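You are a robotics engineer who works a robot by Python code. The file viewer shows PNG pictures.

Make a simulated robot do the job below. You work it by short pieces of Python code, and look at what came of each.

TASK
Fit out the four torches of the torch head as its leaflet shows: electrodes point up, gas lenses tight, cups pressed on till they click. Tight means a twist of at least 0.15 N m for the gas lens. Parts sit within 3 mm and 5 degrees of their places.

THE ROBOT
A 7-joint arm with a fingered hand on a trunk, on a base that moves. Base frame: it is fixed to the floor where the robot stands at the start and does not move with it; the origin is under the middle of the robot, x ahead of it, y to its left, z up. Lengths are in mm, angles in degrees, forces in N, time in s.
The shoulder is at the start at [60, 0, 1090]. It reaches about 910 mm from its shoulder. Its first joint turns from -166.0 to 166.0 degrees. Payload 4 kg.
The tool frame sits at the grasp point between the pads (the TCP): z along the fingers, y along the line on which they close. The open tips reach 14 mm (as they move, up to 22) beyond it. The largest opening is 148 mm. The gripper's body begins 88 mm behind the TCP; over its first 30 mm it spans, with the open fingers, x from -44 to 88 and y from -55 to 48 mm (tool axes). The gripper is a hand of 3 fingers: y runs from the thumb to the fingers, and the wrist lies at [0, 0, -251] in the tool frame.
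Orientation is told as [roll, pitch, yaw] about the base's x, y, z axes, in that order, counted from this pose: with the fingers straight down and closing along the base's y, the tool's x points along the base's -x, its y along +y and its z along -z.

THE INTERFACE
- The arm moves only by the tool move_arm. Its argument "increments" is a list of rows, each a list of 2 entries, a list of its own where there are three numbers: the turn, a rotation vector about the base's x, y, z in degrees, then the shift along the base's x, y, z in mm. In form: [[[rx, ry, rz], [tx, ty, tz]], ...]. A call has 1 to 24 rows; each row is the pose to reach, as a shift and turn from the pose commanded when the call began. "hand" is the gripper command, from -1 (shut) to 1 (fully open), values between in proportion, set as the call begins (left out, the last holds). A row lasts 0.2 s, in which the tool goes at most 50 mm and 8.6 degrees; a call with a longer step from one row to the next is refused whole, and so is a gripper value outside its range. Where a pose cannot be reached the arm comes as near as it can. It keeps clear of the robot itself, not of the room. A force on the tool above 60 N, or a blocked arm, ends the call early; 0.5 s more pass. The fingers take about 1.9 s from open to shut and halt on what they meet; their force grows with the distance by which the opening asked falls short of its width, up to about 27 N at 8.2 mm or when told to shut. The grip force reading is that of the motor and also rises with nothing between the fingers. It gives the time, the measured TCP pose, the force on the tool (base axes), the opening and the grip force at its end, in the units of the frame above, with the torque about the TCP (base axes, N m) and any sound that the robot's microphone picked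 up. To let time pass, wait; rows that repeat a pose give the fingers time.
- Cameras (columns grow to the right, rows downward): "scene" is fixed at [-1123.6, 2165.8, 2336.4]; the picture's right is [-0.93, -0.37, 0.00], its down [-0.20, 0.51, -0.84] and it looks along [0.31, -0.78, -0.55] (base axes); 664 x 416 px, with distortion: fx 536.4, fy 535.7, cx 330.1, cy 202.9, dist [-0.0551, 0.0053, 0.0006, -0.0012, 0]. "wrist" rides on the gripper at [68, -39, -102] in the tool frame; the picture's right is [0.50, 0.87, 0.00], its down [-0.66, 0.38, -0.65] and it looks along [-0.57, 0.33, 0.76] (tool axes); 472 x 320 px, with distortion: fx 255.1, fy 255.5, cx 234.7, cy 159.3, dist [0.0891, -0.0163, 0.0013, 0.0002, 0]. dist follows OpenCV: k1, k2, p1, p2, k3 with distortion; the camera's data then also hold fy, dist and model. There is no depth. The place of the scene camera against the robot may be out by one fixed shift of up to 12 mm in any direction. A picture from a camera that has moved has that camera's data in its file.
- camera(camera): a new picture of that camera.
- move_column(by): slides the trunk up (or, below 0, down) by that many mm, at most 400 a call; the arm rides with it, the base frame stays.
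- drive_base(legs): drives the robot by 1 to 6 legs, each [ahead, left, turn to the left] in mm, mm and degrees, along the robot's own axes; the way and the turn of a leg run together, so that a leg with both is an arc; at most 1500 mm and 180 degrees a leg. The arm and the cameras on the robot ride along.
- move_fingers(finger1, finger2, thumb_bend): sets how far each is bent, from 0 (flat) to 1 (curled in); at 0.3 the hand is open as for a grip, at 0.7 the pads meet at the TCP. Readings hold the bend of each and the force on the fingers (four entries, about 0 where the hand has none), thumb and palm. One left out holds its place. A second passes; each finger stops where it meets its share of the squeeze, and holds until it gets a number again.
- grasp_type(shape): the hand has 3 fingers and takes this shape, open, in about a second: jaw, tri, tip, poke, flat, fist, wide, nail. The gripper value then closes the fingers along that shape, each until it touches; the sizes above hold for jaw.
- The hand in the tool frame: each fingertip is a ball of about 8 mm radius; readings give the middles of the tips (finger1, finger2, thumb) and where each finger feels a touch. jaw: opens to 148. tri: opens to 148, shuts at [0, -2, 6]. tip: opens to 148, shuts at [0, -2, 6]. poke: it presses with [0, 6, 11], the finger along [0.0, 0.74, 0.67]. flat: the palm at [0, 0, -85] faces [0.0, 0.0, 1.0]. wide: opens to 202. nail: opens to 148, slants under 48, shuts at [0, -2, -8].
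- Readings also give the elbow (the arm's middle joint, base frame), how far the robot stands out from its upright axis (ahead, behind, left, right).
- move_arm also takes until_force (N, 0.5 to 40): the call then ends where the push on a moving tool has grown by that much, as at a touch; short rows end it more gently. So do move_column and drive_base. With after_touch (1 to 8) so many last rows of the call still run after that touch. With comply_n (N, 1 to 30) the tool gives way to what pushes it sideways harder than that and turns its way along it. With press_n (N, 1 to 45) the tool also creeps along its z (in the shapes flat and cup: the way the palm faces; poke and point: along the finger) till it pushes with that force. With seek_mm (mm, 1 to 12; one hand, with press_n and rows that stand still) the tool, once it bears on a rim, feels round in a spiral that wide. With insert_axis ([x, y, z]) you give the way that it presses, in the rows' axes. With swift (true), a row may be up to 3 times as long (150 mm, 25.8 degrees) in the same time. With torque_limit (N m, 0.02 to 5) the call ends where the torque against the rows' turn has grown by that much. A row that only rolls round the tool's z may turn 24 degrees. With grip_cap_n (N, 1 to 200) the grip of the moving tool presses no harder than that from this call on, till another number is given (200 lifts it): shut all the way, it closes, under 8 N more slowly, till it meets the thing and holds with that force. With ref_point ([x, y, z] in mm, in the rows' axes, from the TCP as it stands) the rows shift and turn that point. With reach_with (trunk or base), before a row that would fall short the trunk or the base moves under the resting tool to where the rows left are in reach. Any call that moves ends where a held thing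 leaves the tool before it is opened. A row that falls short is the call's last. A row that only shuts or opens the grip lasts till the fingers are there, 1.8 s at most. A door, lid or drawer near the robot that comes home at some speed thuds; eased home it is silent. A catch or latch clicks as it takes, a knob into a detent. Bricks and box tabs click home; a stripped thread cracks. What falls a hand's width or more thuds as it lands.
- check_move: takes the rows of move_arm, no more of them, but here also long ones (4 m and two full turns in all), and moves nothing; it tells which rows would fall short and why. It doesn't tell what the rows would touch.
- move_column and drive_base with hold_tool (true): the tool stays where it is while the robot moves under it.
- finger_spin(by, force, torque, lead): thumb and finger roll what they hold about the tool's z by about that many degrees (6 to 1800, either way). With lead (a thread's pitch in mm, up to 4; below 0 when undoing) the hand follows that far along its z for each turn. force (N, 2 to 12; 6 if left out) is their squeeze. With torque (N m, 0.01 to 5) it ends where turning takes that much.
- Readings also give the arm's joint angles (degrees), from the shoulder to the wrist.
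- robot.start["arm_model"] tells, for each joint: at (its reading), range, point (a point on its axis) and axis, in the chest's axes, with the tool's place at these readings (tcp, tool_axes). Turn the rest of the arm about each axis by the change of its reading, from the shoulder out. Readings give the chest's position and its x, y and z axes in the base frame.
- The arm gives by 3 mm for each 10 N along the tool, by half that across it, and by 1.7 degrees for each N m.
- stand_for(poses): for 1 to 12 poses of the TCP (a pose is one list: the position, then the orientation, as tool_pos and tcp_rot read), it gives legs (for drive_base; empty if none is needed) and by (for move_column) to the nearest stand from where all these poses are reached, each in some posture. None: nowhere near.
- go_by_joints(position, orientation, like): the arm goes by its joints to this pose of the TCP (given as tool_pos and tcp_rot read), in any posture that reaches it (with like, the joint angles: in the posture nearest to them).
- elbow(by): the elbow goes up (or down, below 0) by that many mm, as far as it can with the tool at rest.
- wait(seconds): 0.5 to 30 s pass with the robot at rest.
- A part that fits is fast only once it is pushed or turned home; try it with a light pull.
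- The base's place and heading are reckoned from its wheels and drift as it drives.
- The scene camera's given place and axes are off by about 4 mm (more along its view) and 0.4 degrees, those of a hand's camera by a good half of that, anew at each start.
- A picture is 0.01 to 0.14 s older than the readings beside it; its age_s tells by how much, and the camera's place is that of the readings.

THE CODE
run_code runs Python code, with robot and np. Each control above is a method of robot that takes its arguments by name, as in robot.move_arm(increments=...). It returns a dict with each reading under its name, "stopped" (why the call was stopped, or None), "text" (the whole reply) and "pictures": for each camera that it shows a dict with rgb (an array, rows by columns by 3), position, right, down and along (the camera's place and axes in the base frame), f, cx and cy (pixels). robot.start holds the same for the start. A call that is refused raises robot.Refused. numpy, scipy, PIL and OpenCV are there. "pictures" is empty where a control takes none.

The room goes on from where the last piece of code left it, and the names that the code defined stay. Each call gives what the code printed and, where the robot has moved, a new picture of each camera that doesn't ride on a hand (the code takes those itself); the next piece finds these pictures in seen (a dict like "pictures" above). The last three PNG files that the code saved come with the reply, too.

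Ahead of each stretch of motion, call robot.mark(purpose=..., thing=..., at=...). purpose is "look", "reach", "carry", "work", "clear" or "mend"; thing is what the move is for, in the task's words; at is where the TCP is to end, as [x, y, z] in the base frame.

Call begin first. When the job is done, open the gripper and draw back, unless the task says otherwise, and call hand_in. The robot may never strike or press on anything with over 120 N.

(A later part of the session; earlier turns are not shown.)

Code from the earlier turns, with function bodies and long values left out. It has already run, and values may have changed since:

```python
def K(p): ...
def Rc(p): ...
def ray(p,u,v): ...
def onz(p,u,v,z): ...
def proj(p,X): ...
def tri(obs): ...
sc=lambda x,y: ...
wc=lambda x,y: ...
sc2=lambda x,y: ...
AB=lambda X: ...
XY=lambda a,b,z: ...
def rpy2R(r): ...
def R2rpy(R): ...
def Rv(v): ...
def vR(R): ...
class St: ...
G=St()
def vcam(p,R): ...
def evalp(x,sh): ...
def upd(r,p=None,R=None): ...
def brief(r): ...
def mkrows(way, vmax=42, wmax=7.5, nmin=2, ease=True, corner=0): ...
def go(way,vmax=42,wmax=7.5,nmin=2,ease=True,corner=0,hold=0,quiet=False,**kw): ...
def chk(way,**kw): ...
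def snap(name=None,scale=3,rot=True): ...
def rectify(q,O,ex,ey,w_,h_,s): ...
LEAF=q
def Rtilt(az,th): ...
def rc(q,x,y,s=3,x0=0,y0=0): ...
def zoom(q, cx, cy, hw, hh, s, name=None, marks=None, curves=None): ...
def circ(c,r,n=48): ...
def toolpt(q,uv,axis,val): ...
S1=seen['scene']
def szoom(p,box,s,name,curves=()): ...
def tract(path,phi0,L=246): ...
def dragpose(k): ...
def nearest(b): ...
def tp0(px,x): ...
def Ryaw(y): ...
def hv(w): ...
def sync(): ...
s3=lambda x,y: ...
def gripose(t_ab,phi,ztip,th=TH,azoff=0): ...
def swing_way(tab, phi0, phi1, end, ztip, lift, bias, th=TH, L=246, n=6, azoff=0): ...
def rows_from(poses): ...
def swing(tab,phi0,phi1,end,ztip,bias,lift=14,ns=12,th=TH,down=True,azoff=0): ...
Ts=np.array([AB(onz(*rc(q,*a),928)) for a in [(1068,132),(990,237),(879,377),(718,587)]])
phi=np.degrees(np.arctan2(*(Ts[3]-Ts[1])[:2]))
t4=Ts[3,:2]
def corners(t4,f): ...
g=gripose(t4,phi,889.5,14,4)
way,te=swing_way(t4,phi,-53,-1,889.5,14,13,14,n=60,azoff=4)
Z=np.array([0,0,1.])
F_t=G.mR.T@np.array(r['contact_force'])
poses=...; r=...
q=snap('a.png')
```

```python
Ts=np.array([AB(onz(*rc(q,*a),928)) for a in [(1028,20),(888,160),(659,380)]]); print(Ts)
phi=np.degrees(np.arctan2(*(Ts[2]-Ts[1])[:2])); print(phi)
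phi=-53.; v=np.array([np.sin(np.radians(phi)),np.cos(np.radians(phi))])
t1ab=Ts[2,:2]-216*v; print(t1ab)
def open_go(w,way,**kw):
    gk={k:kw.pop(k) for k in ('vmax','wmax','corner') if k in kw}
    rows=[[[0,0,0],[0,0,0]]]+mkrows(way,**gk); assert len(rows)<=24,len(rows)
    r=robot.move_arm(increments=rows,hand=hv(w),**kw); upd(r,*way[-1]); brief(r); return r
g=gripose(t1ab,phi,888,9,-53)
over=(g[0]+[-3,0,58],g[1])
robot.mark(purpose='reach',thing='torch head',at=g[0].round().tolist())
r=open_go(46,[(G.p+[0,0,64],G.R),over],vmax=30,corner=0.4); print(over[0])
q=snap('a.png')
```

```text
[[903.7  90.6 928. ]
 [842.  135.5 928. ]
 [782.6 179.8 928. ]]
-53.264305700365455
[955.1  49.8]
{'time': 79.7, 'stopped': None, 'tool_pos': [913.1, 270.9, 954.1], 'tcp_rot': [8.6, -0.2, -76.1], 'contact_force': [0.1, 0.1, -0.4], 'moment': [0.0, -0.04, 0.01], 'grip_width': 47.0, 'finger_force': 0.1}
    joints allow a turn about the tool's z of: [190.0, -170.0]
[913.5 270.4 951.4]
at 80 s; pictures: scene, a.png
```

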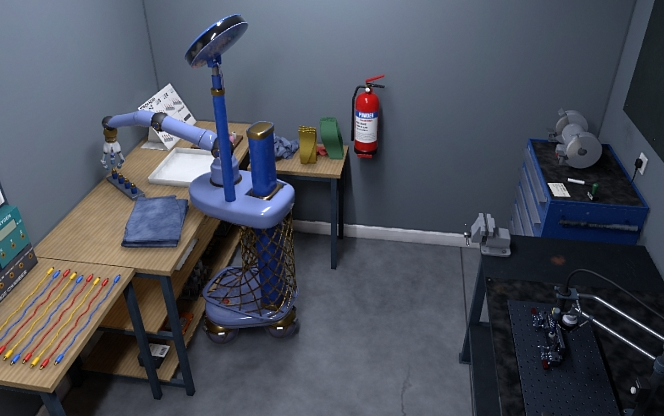

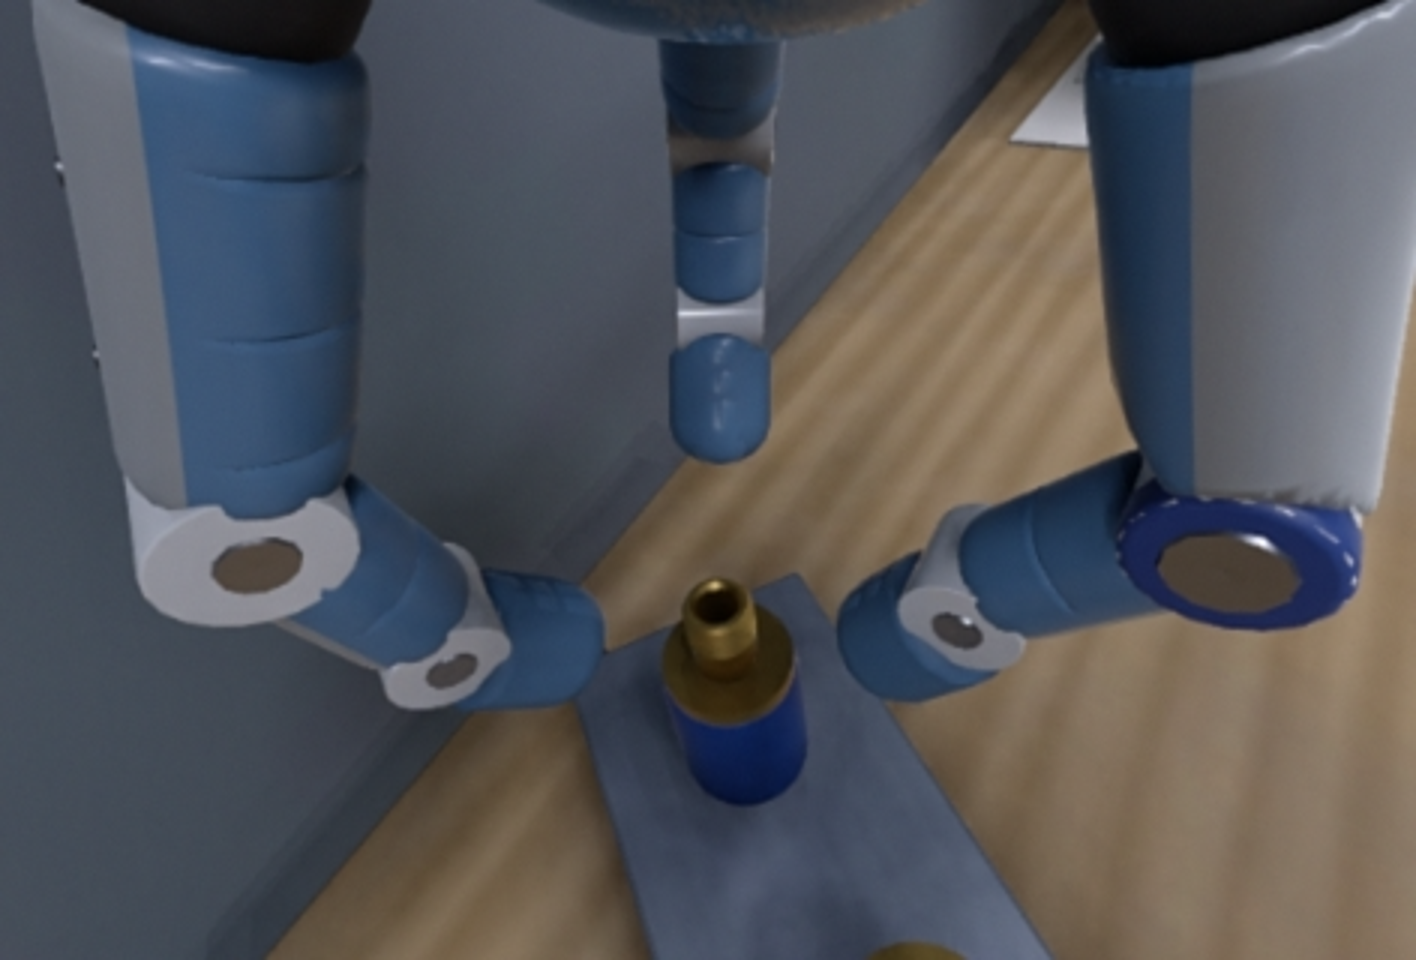

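```python
t1ab=AB(onz(*rc(q,717,601),928))[:2]
e1=AB(onz(*rc(q,797,574),869));e2=AB(onz(*rc(q,1055,958),869)); print(t1ab,e1,e2,np.degrees(np.arctan2(*(e2-e1)[:2])))
phi=-53.2
for f1 in (-22,-20,-18,-16,-14):
    way,te=swing_way(t1ab,phi,f1,1,888,14,18,9,azoff=-53)
    v=np.array([np.sin(np.radians(f1)),np.cos(np.radians(f1))]);uu=np.array([v[1],-v[0]])
    print(f1,te,te+216*v,'tray gap',round((te-[758,51])@uu-35,1),'fl corner',te+258*v-35*uu)
G.p=G.p+0.5*(G.mp-G.p)
g=gripose(t1ab,phi,888,9,-53)
r=go([(g[0]+[-1,0,25],g[1]),g],vmax=18); print(g[0])
r=go([g],hand=-1,nmin=1,ease=False,hold=2); print({k:r.get(k) for k in ['finger forces','fingertips','touch']})
```

```text
[954.   49.1] [965.5  -3.5 869. ] [880.8  58.9 869. ] -53.61491257770964
-22 [855.1 -39.3] [774.2 161. ] tray gap 21.2 fl corner [726.  186.8]
-20 [847.3 -42.9] [773.4 160. ] tray gap 16.8 fl corner [726.1 187.5]
-18 [839.4 -46.3] [772.6 159.1] tray gap 12.3 fl corner [726.4 188.2]
-16 [831.3 -49.4] [771.8 158.2] tray gap 7.8 fl corner [726.6 188.9]
-14 [823.2 -52.3] [771.  157.3] tray gap 3.3 fl corner [726.8 189.6]
{'time': 81.0, 'stopped': None, 'tool_pos': [917.8, 269.4, 893.2], 'tcp_rot': [8.7, -0.2, -76.1], 'contact_force': [-0.4, -0.5, 0.2], 'moment': [0.01, -0.01, 0.03], 'grip_width': 47.0, 'finger_force': 0.0}
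    joints allow a turn about the tool's z of: [190.0, -170.0]
[915.6 269.5 893.4]
{'time': 82.7, 'stopped': None, 'tool_pos': [917.8, 269.0, 893.0], 'tcp_rot': [8.7, -0.2, -76.1], 'contact_force': [-0.3, -1.2, -0.3], 'moment': [0.03, 0.07, 0.03], 'grip_width': 26.3, 'finger_force': 22.8}
    mean force: [-0.22, -0.34, 0.23]
    touch: [[14.3, 7.5, 5.0], [-10.8, 6.5, 5.7], [0.5, -16.6, 5.9]]
    joints allow a turn about the tool's z of: [190.0, -170.0]
{'finger forces': [17.2, 16.5, 0.0, 0.1, 18.7, 0.1], 'fingertips': [[17.8, 11.0, 6.0], [-15.0, 9.0, 4.7], [0.3, -19.7, 5.6]], 'touch': [[14.3, 7.5, 5.0], [-10.8, 6.5, 5.7], [0.5, -16.6, 5.9]]}
at 83 s; pictures: scene
```

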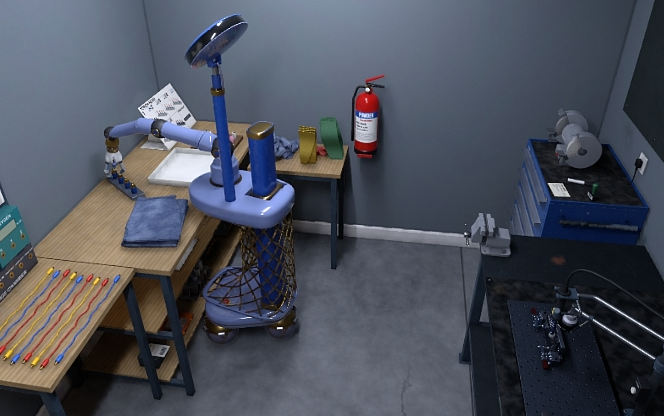

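```python
way,te=swing_way(t1ab,phi,-18,1,888,14,18,9,n=60,azoff=-53)
robot.mark(purpose='carry',thing='torch head',at=(way[-1][0]-[0,0,14]).round().tolist())
poses=[(way[0][0]-Z*14*(1-f),way[0][1]) for f in (0.3,0.6,0.85,1.0)]+[way[i] for i in (2,6,11,17,23,29,35,41,47,52,56,59,60)]+[(way[-1][0]-Z*20*f,way[-1][1]) for f in (0.2,0.5,0.8,1.0)]
r=robot.move_arm(increments=rows_from(poses)); upd(r,*poses[-1]); brief(r); print({k:r.get(k) for k in ['finger forces','fingertips']},poses[-1][0])
q=snap('a.png')
```

```text
{'time': 87.1, 'stopped': None, 'tool_pos': [827.4, 149.0, 894.0], 'tcp_rot': [8.8, 0.0, -111.2], 'contact_force': [0.6, -3.3, -4.5], 'moment': [0.04, 0.1, 0.07], 'grip_width': 24.5, 'finger_force': 26.8}
    touch: [[15.1, 7.4, 5.2], [-11.3, 7.3, 4.7], [0.7, -15.3, 5.8]]
    joints allow a turn about the tool's z of: [190.0, -220.0]
{'finger forces': [25.0, 23.6, 0.0, 0.0, 26.6, 0.0], 'fingertips': [[17.8, 11.0, 6.0], [-14.1, 8.3, 5.3], [0.3, -19.7, 5.6]]} [826.3 150.5 887.4]
at 87 s; pictures: scene, a.png
```

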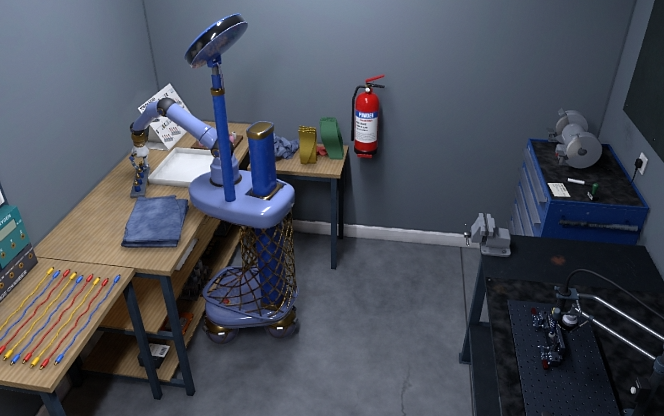

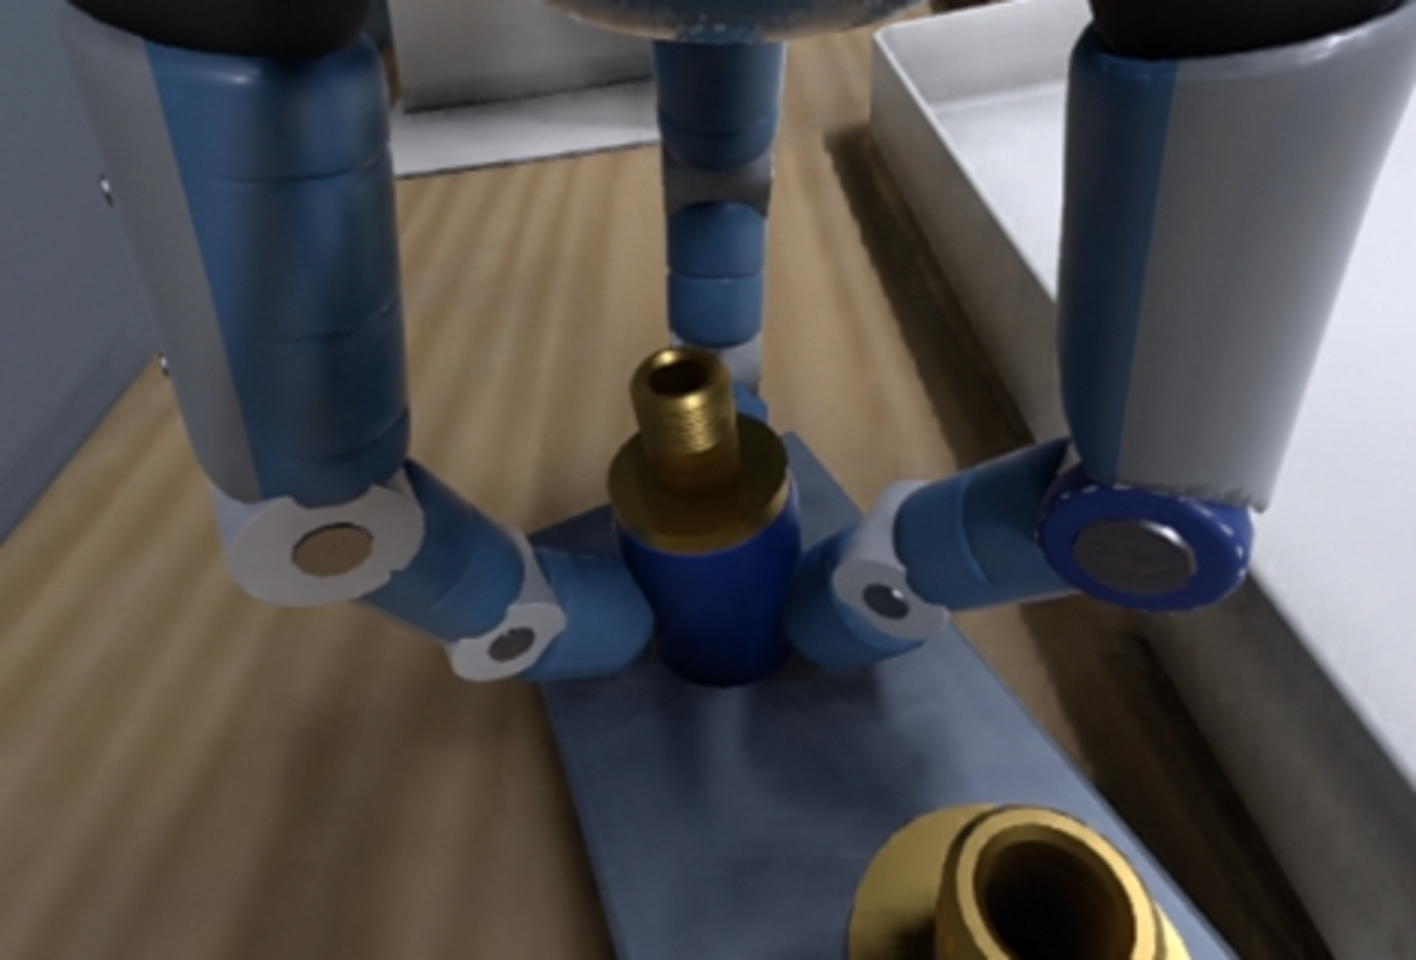

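```python
robot.mark(purpose='clear',thing='torch head',at=[800,140,1030])
r=open_go(46,[(G.p+[0,0,62],G.R),(np.array([790,135,1030.]),Ryaw(-80))],vmax=30,corner=0.4)
q=snap('a.png'); QD=q
s4=lambda x,y:(S1,150+(x+.5)/6-.5,150+(y+.5)/6-.5)
print('leg',AB(onz(*s4(665,666),0)),AB(onz(*s4(1103,712),0)))
b0=np.array([39.6,205.8,0])
for z in (75,90): print('wheels',onz(*s4(565,1112),z)-b0,onz(*s4(917,1078),z)-b0)
for z in (260,300): print('rim',[(onz(*s4(*a),z)-b0)[:2].round() for a in [(690,715),(590,730),(520,790),(455,870),(480,925),(810,1040),(1020,900),(435,897),(480,802)]])
S4=robot.camera(camera='scene')['pictures']['scene']
szoom(S4,(190,120,360,350),6,'b.png')
```

```text
{'time': 91.6, 'stopped': None, 'tool_pos': [790.7, 133.7, 1030.6], 'tcp_rot': [-0.2, 0.1, -79.7], 'contact_force': [0.0, 0.0, -0.4], 'moment': [0.0, -0.03, 0.05], 'grip_width': 46.2, 'finger_force': 0.1}
    joints allow a turn about the tool's z of: [220.0, -170.0]
leg [ 306.3 -386.6    0. ] [-199.5 -380.8    0. ]
wheels [ 74.8 187.4  75. ] [-212.6   24.    75. ]
wheels [ 66.6 199.1  90. ] [-218.9   36.8   90. ]
rim [array([ 121., -177.]), array([ 202., -119.]), array([221., -16.]), array([220., 106.]), array([160., 161.]), array([-184.,  177.]), array([-287.,  -56.]), array([218., 144.]), array([247.,  14.])]
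rim [array([  96., -136.]), array([175., -79.]), array([194.,  22.]), array([193., 141.]), array([135., 195.]), array([-203.,  211.]), array([-303.,  -17.]), array([191., 179.]), array([220.,  52.])]
at 92 s; pictures: scene, a.png, b.png
```

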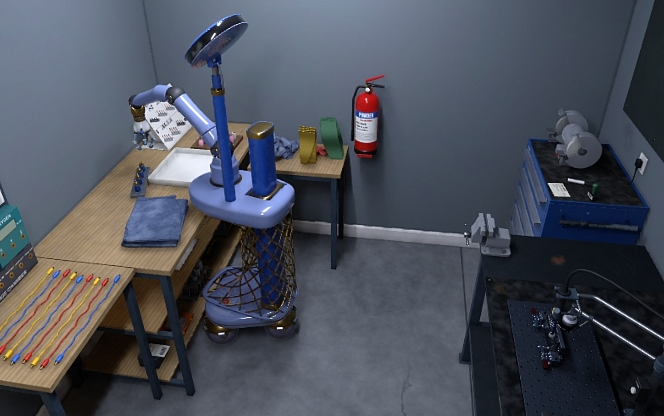

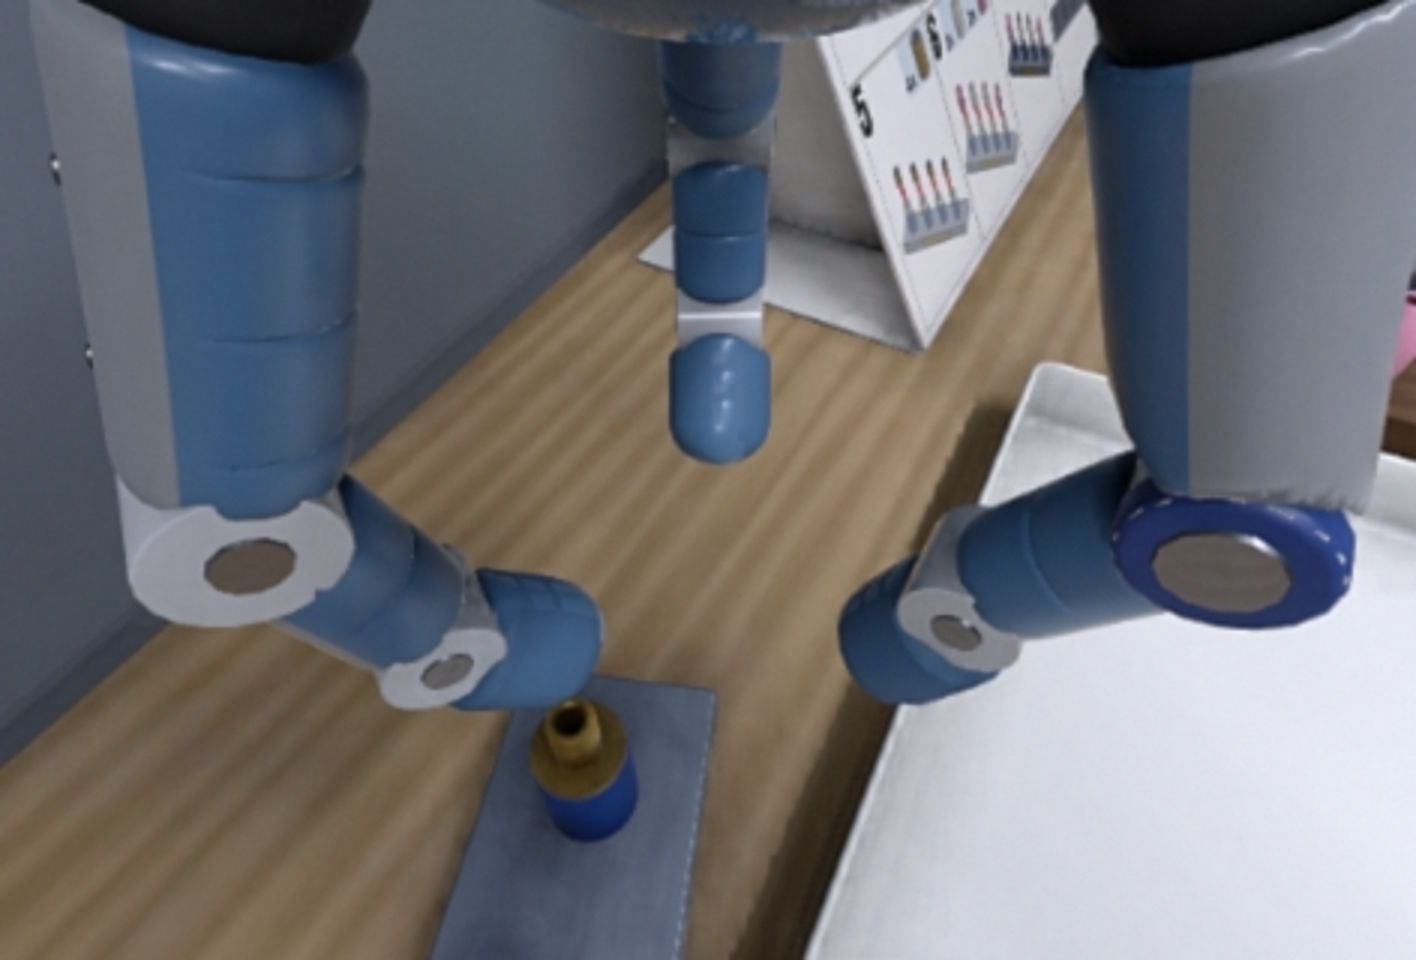

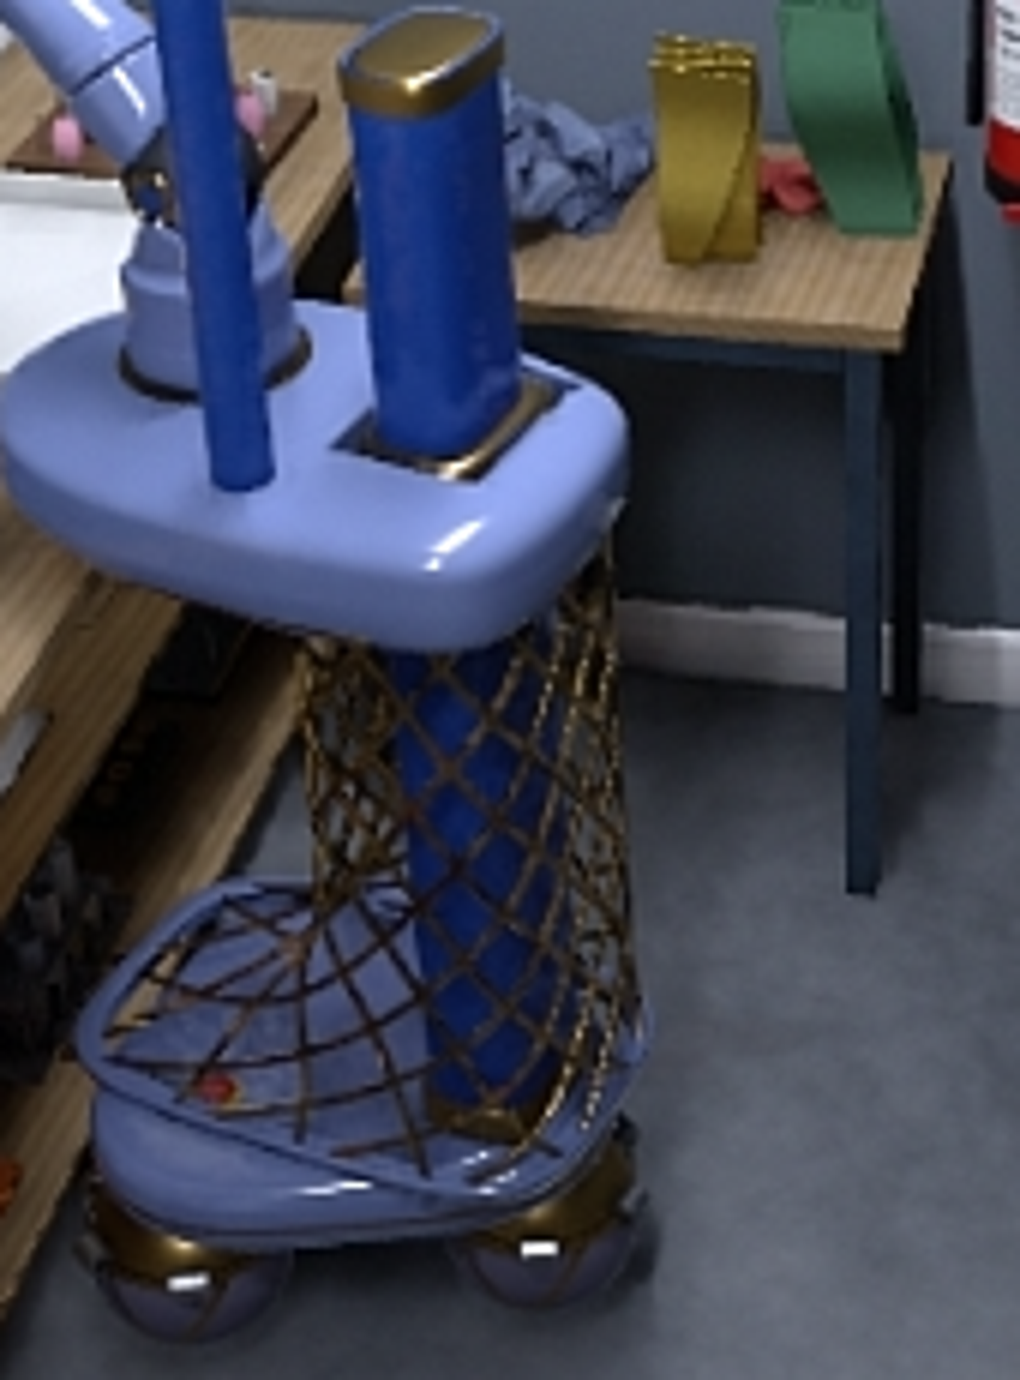

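```python
def basepose():
    r=G.last; cp=np.array(r['chest position']); ax_=np.array(r['chest axes']); return cp[:2],np.degrees(np.arctan2(ax_[1][0],ax_[0][0]))
bp,hd=basepose(); print(bp,hd,AB(np.r_[bp,0]))
def rot2(v,a): c,s=np.cos(np.radians(a)),np.sin(np.radians(a)); return np.array([c*v[0]-s*v[1],s*v[0]+c*v[1]])
p1=XY(162,122,0)[:2]; p2=XY(163,-97,0)[:2]
l1=rot2(p1-bp,-(hd-4.75)); l2=rot2(p2-p1,-(hd-9.5)); print(l1,l2)
robot.mark(purpose='reach',thing='insulator ring',at=[640,-260,880])
r=robot.drive_base(legs=[[float(l1[0]),float(l1[1]),-9.5],[float(l2[0]),float(l2[1]),0]]); upd(r); print(r['text'])
print(AB(np.r_[basepose()[0],0]),basepose()[1])
q=snap('a.png'); Q_B0=q
```

```text
[171.  225.4] 0.5099189743901534 [218.7 179.4   0. ]
[-36.6 -72. ] [  84.5 -202. ]
time: 94.5
tool_pos: [766.2, -263.7, 1028.5]
tcp_rot: [-0.2, 0.0, -89.6]
contact_force: [0.9, 0.5, -0.9]
moment: [0.01, -0.01, 0.0]
grip_width: 46.2
finger_force: 0.1
shape: jaw
bend: [0.58, 0.58, 0.58]
finger forces: [0.0, 0.0, 0.1, 0.0, 0.1, 0.0]
fingertips: [[27.1, 14.9, 5.9], [-26.9, 14.5, 6.3], [1.0, -31.6, 5.4]]
joint angles: [7.2, 43.2, -2.5, 70.4, 1.9, 66.6, -20.7]
elbow: [472.6, -157.7, 1377.5]
trunk travel left (down, up): [-590.0, 0.0]
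robot x, y, heading: [167.4, -66.8, -10.7]
stands out: [673.0, 308.0, 328.0, 325.0]
chest position: [171.4, -65.4, 1155.6]
chest axes: [[0.9831, -0.1832, 0.0], [0.1832, 0.9831, -0.0002], [0.0, 0.0002, 1.0]]
[ 151.5 -103.5    0. ] 10.555951090332146
at 94 s; pictures: scene, a.png
```

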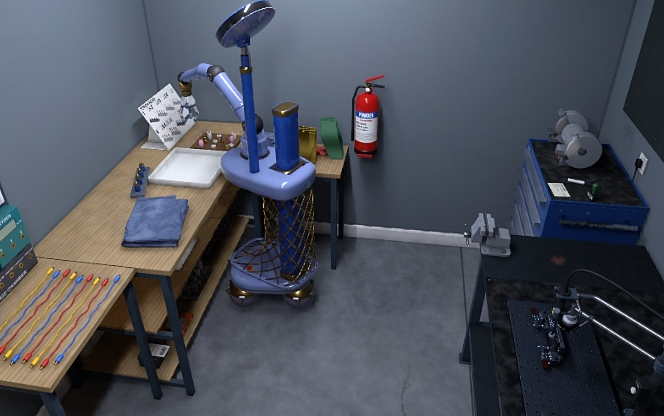

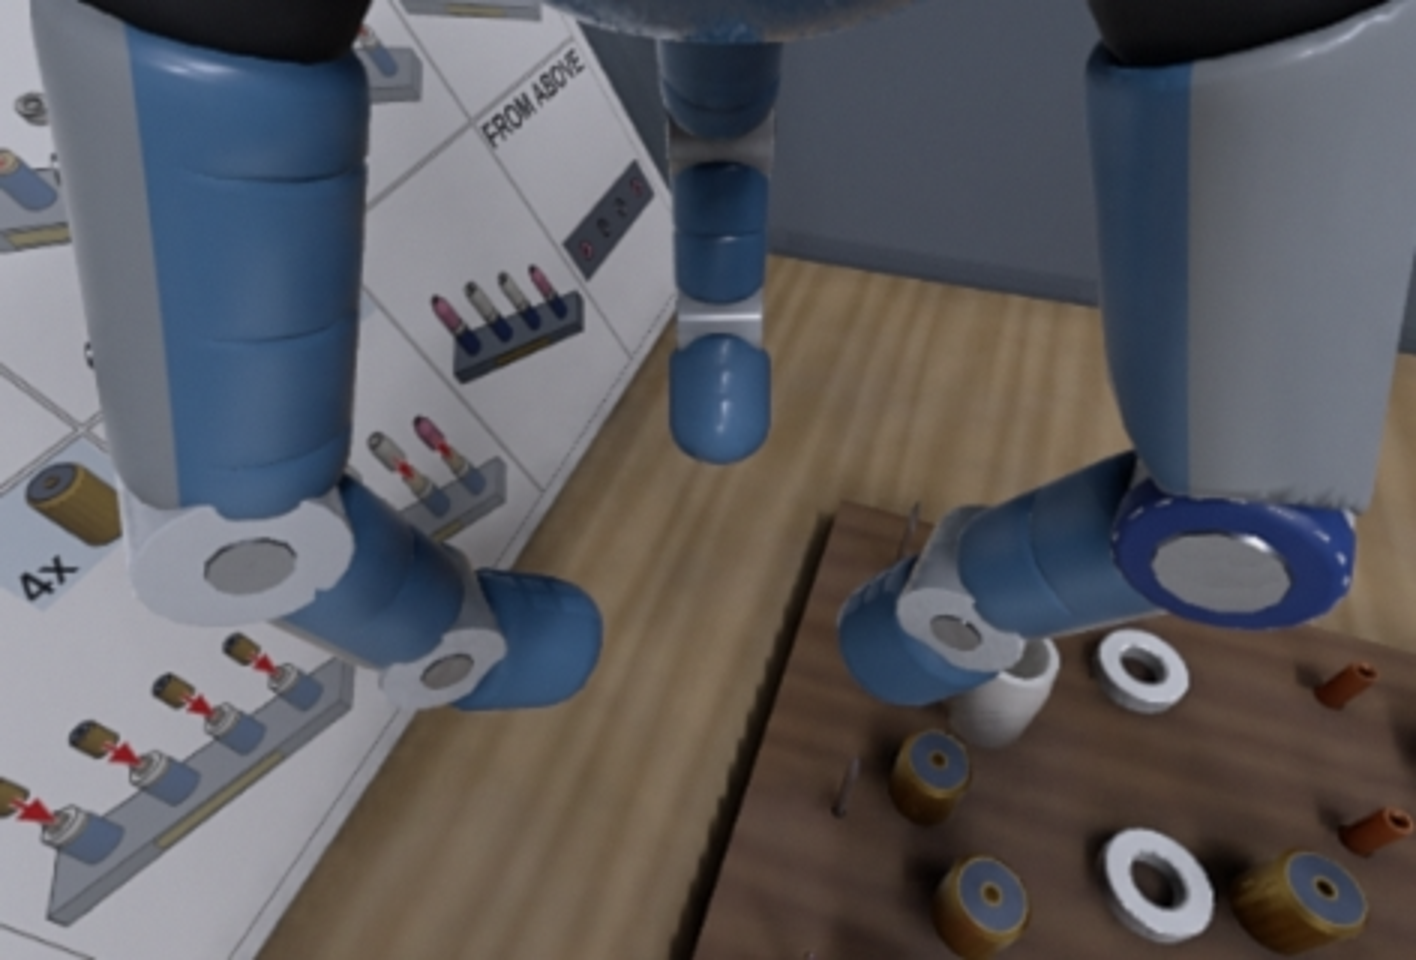

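```python
def basepose():
    r=G.last; cp=np.array(r['chest position']); ax_=np.array(r['chest axes']); return cp[:2],np.degrees(np.arctan2(ax_[0][1],ax_[0][0]))
print('now',[AB(onz(*rc(q,*a),851)) for a in [(258,958),(500,583),(672,325)]])
print('QD',[AB(onz(*rc(QD,*a),851)) for a in [(922,350),(1083,110)]],'LEAF',[AB(onz(*rc(LEAF,*a),851)) for a in [(255,838),(1218,902)]])
for a,b in [((840,812),(383,588)),((842,503),None),((1142,665),(259,471)),((1157,880),(379,494)),((991,894),(407,572)),((938,760),(361,581))]:
    if b: print(*[AB(v) if i==0 else v for i,v in enumerate(tri([rc(q,*a),wc(*b)]))])
    else: print('corner',AB(onz(*rc(q,*a),866)))
print(AB(onz(*rc(q,915,503),915)),AB(onz(*wc(230,572),866)))
for a,b,z in [(773,159,1000),(839,-46,1000),(677,-564,970),(677,-575,970)]:
    r=robot.check_move(increments=[[[0,0,0],(XY(a,b,z)-G.p).tolist()]]); print(r['text'][:120])
```

```text
now [array([ 805.8, -366.5,  851. ]), array([ 799.1, -508.4,  851. ]), array([ 784.9, -698.4,  851. ])]
QD [array([ 809.9, -341.8,  851. ]), array([ 784.9, -674.9,  851. ])] LEAF [array([ 814.9, -348.4,  851. ]), array([ 797.2, -763.2,  851. ])]
[ 643.6 -449.4  880.7] [2.1, 2.1]
corner [ 665.2 -582.5  866. ]
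[ 550.8 -530.2  878.1] [0.2, 0.2]
[ 551.6 -458.1  877.1] [0.3, 0.3]
[ 602.1 -432.5  897.1] [0.7, 0.7]
[ 619.1 -462.9  898.6] [1.5, 1.5]
[ 638.9 -549.1  915. ] [ 674.5 -562.7  866. ]
every row is in reach
fingertips at the last pose, as now bent (base frame): [[729.0, 361.0, 994.0], [729.0, 307.0, 994.
every row is in reach
fingertips at the last pose, as now bent (base frame): [[841.0, 177.0, 994.0], [841.0, 123.0, 994.
every row is in reach
fingertips at the last pose, as now bent (base frame): [[803.0, -364.0, 964.0], [804.0, -418.0, 96
every row is in reach
fingertips at the last pose, as now bent (base frame): [[806.0, -375.0, 964.0], [806.0, -429.0, 96
at 94 s; pictures: scene
```

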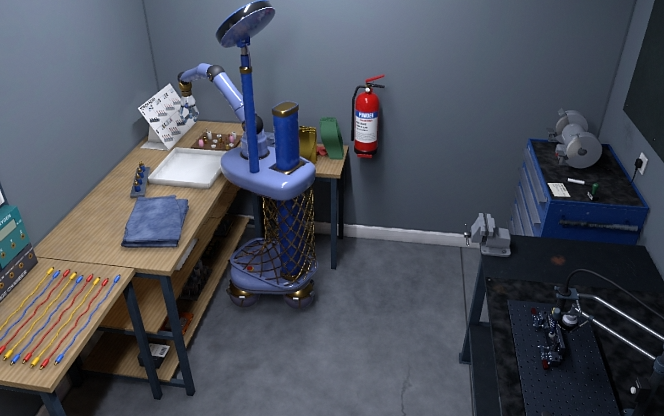

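```python
Rs=Ryaw(-106); ps=XY(540,-388,1005)
c=vcam(ps,Rs)
for a,b in [(416,-360),(674,-371),(665,-583),(410,-575)]:
    uv=proj(c,XY(a,b,866))[0]; print((471.5-uv[0])*3,(319.5-uv[1])*3)
robot.mark(purpose='look',thing='parts board',at=ps.round().tolist())
r=go([(ps,Rs)],hand=0.8,vmax=22,wmax=4)
q=snap('a.png'); Q_B1=q
```

```text
1170.3399957839579 920.0611082373789
236.6276638737615 866.3643960683223
449.36305525799116 370.3118557895245
997.5459909301411 384.91202655699806
{'time': 97.3, 'stopped': None, 'tool_pos': [611.8, -251.5, 1004.5], 'tcp_rot': [0.2, 0.2, -106.0], 'contact_force': [0.4, -0.6, 0.0], 'moment': [-0.03, 0.01, -0.01], 'grip_width': 133.1, 'finger_force': 0.1}
    joints allow a turn about the tool's z of: [230.0, -210.0]
at 97 s; pictures: scene, a.png
```

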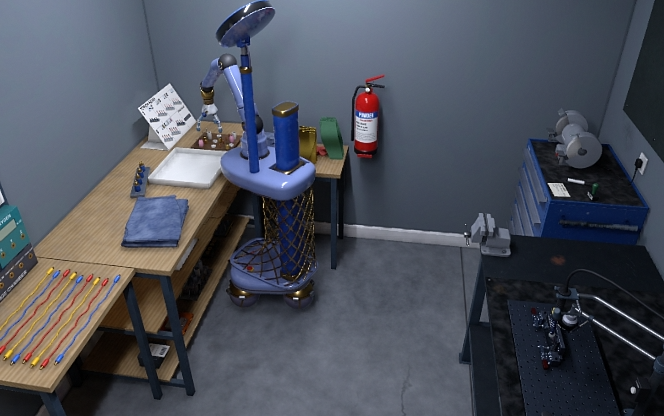

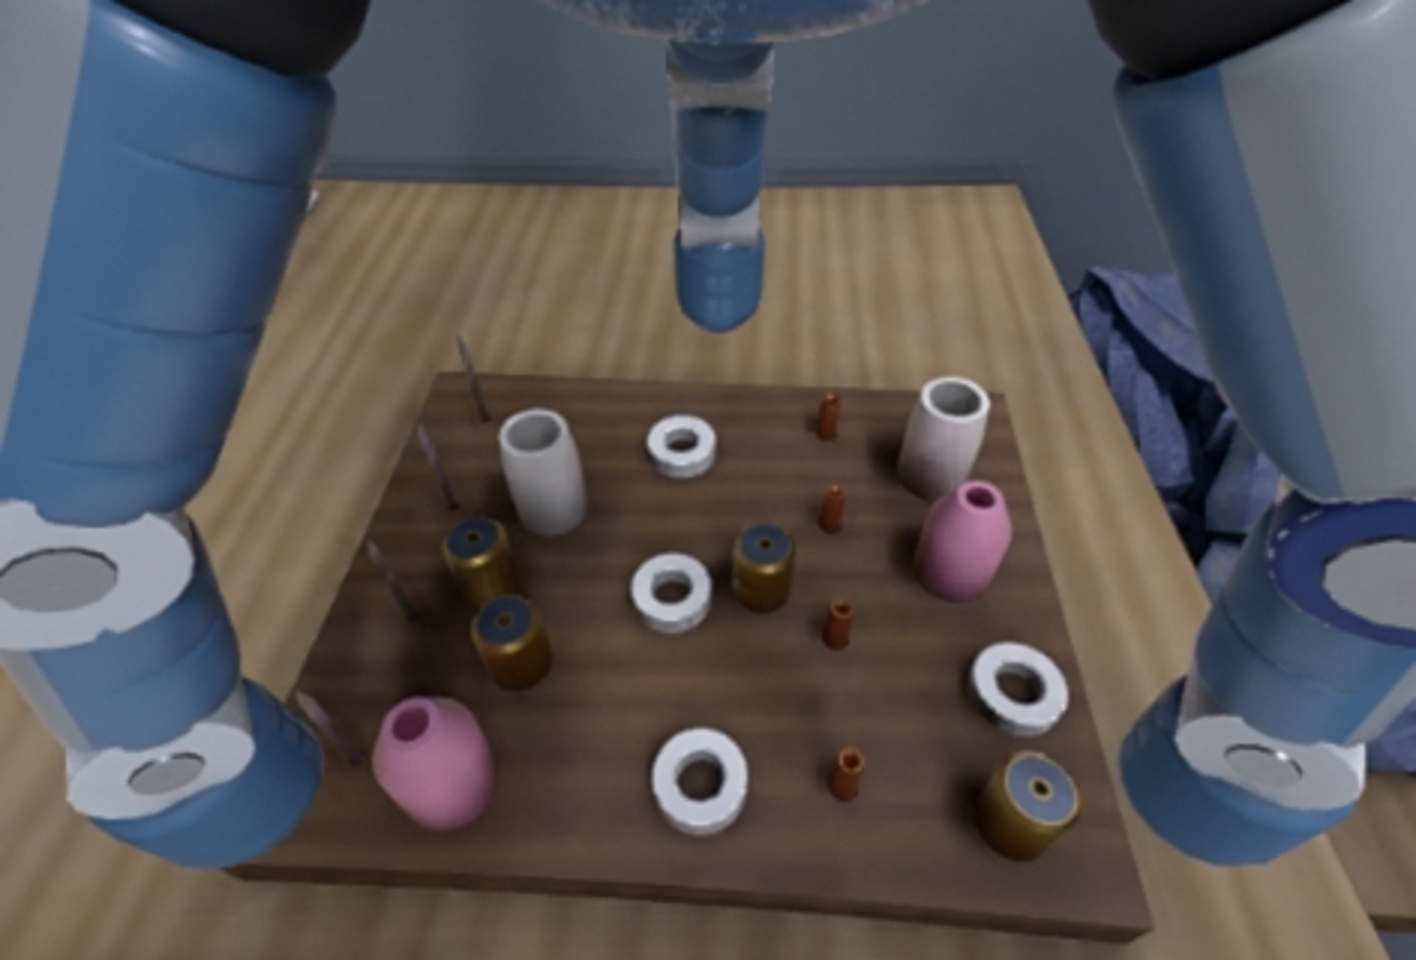

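```python
for n,a,b in [('ringA',(681,439),(1141,664)),('ringB',(671,586),(1157,879)),('lens1',(473,538),(938,760)),('lens2',(504,621),(991,894)),('lens3',(765,544),(1325,887)),('collet1',(831,399),(1366,672)),('collet2',(836,492),(1399,821)),('el3 base',(410,615),(840,812)),('el3 tip',(371,541),(856,757)),('el1 tip',(460,335),(917,502)),('corner',(439,373),(842,503))]:
    X,e=tri([rc(Q_B1,*a),rc(Q_B0,*b)]); print(n,X,AB(X),e)
a,x0,y0=zoom(Q_B1,320,125,75,90,7,'a.png');print(x0,y0)
a,x0,y0=zoom(Q_B1,185,115,85,90,7,'b.png');print(x0,y0)
```

```text
ringA [ 658.9 -388.5  875.7] [ 550.5 -531.1  875.7] [0.7, 0.7]
ringB [ 643.1 -317.5  876.3] [ 551.6 -458.4  876.3] [0.7, 0.7]
lens1 [ 710.1 -309.   894.7] [ 618.8 -465.7  894.7] [0.7, 0.7]
lens2 [ 686.2 -281.2  895.3] [ 602.  -433.1  895.3] [0.7, 0.7]
lens3 [ 612.3 -329.1  896.3] [ 518.9 -462.5  896.3] [0.8, 0.8]
collet1 [ 601.  -412.8  889.1] [ 488.5 -541.3  889.1] [0.7, 0.7]
collet2 [ 592.1 -364.   888.8] [ 491.2 -491.8  888.8] [0.7, 0.7]
el3 base [ 730.2 -288.4  870. ] [ 643.1 -450.4  870. ] [0.6, 0.6]
el3 tip [ 731.5 -290.4  910.5] [ 643.9 -452.6  910.5] [0.4, 0.4]
el1 tip [ 749.1 -389.1  911.5] [ 638.  -552.7  911.5] [0.2, 0.2]
corner [ 782.4 -410.9  866.3] [ 665.4 -581.6  866.3] [0.6, 0.6]
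76 104
201 114
at 97 s; pictures: a.png, b.png
```

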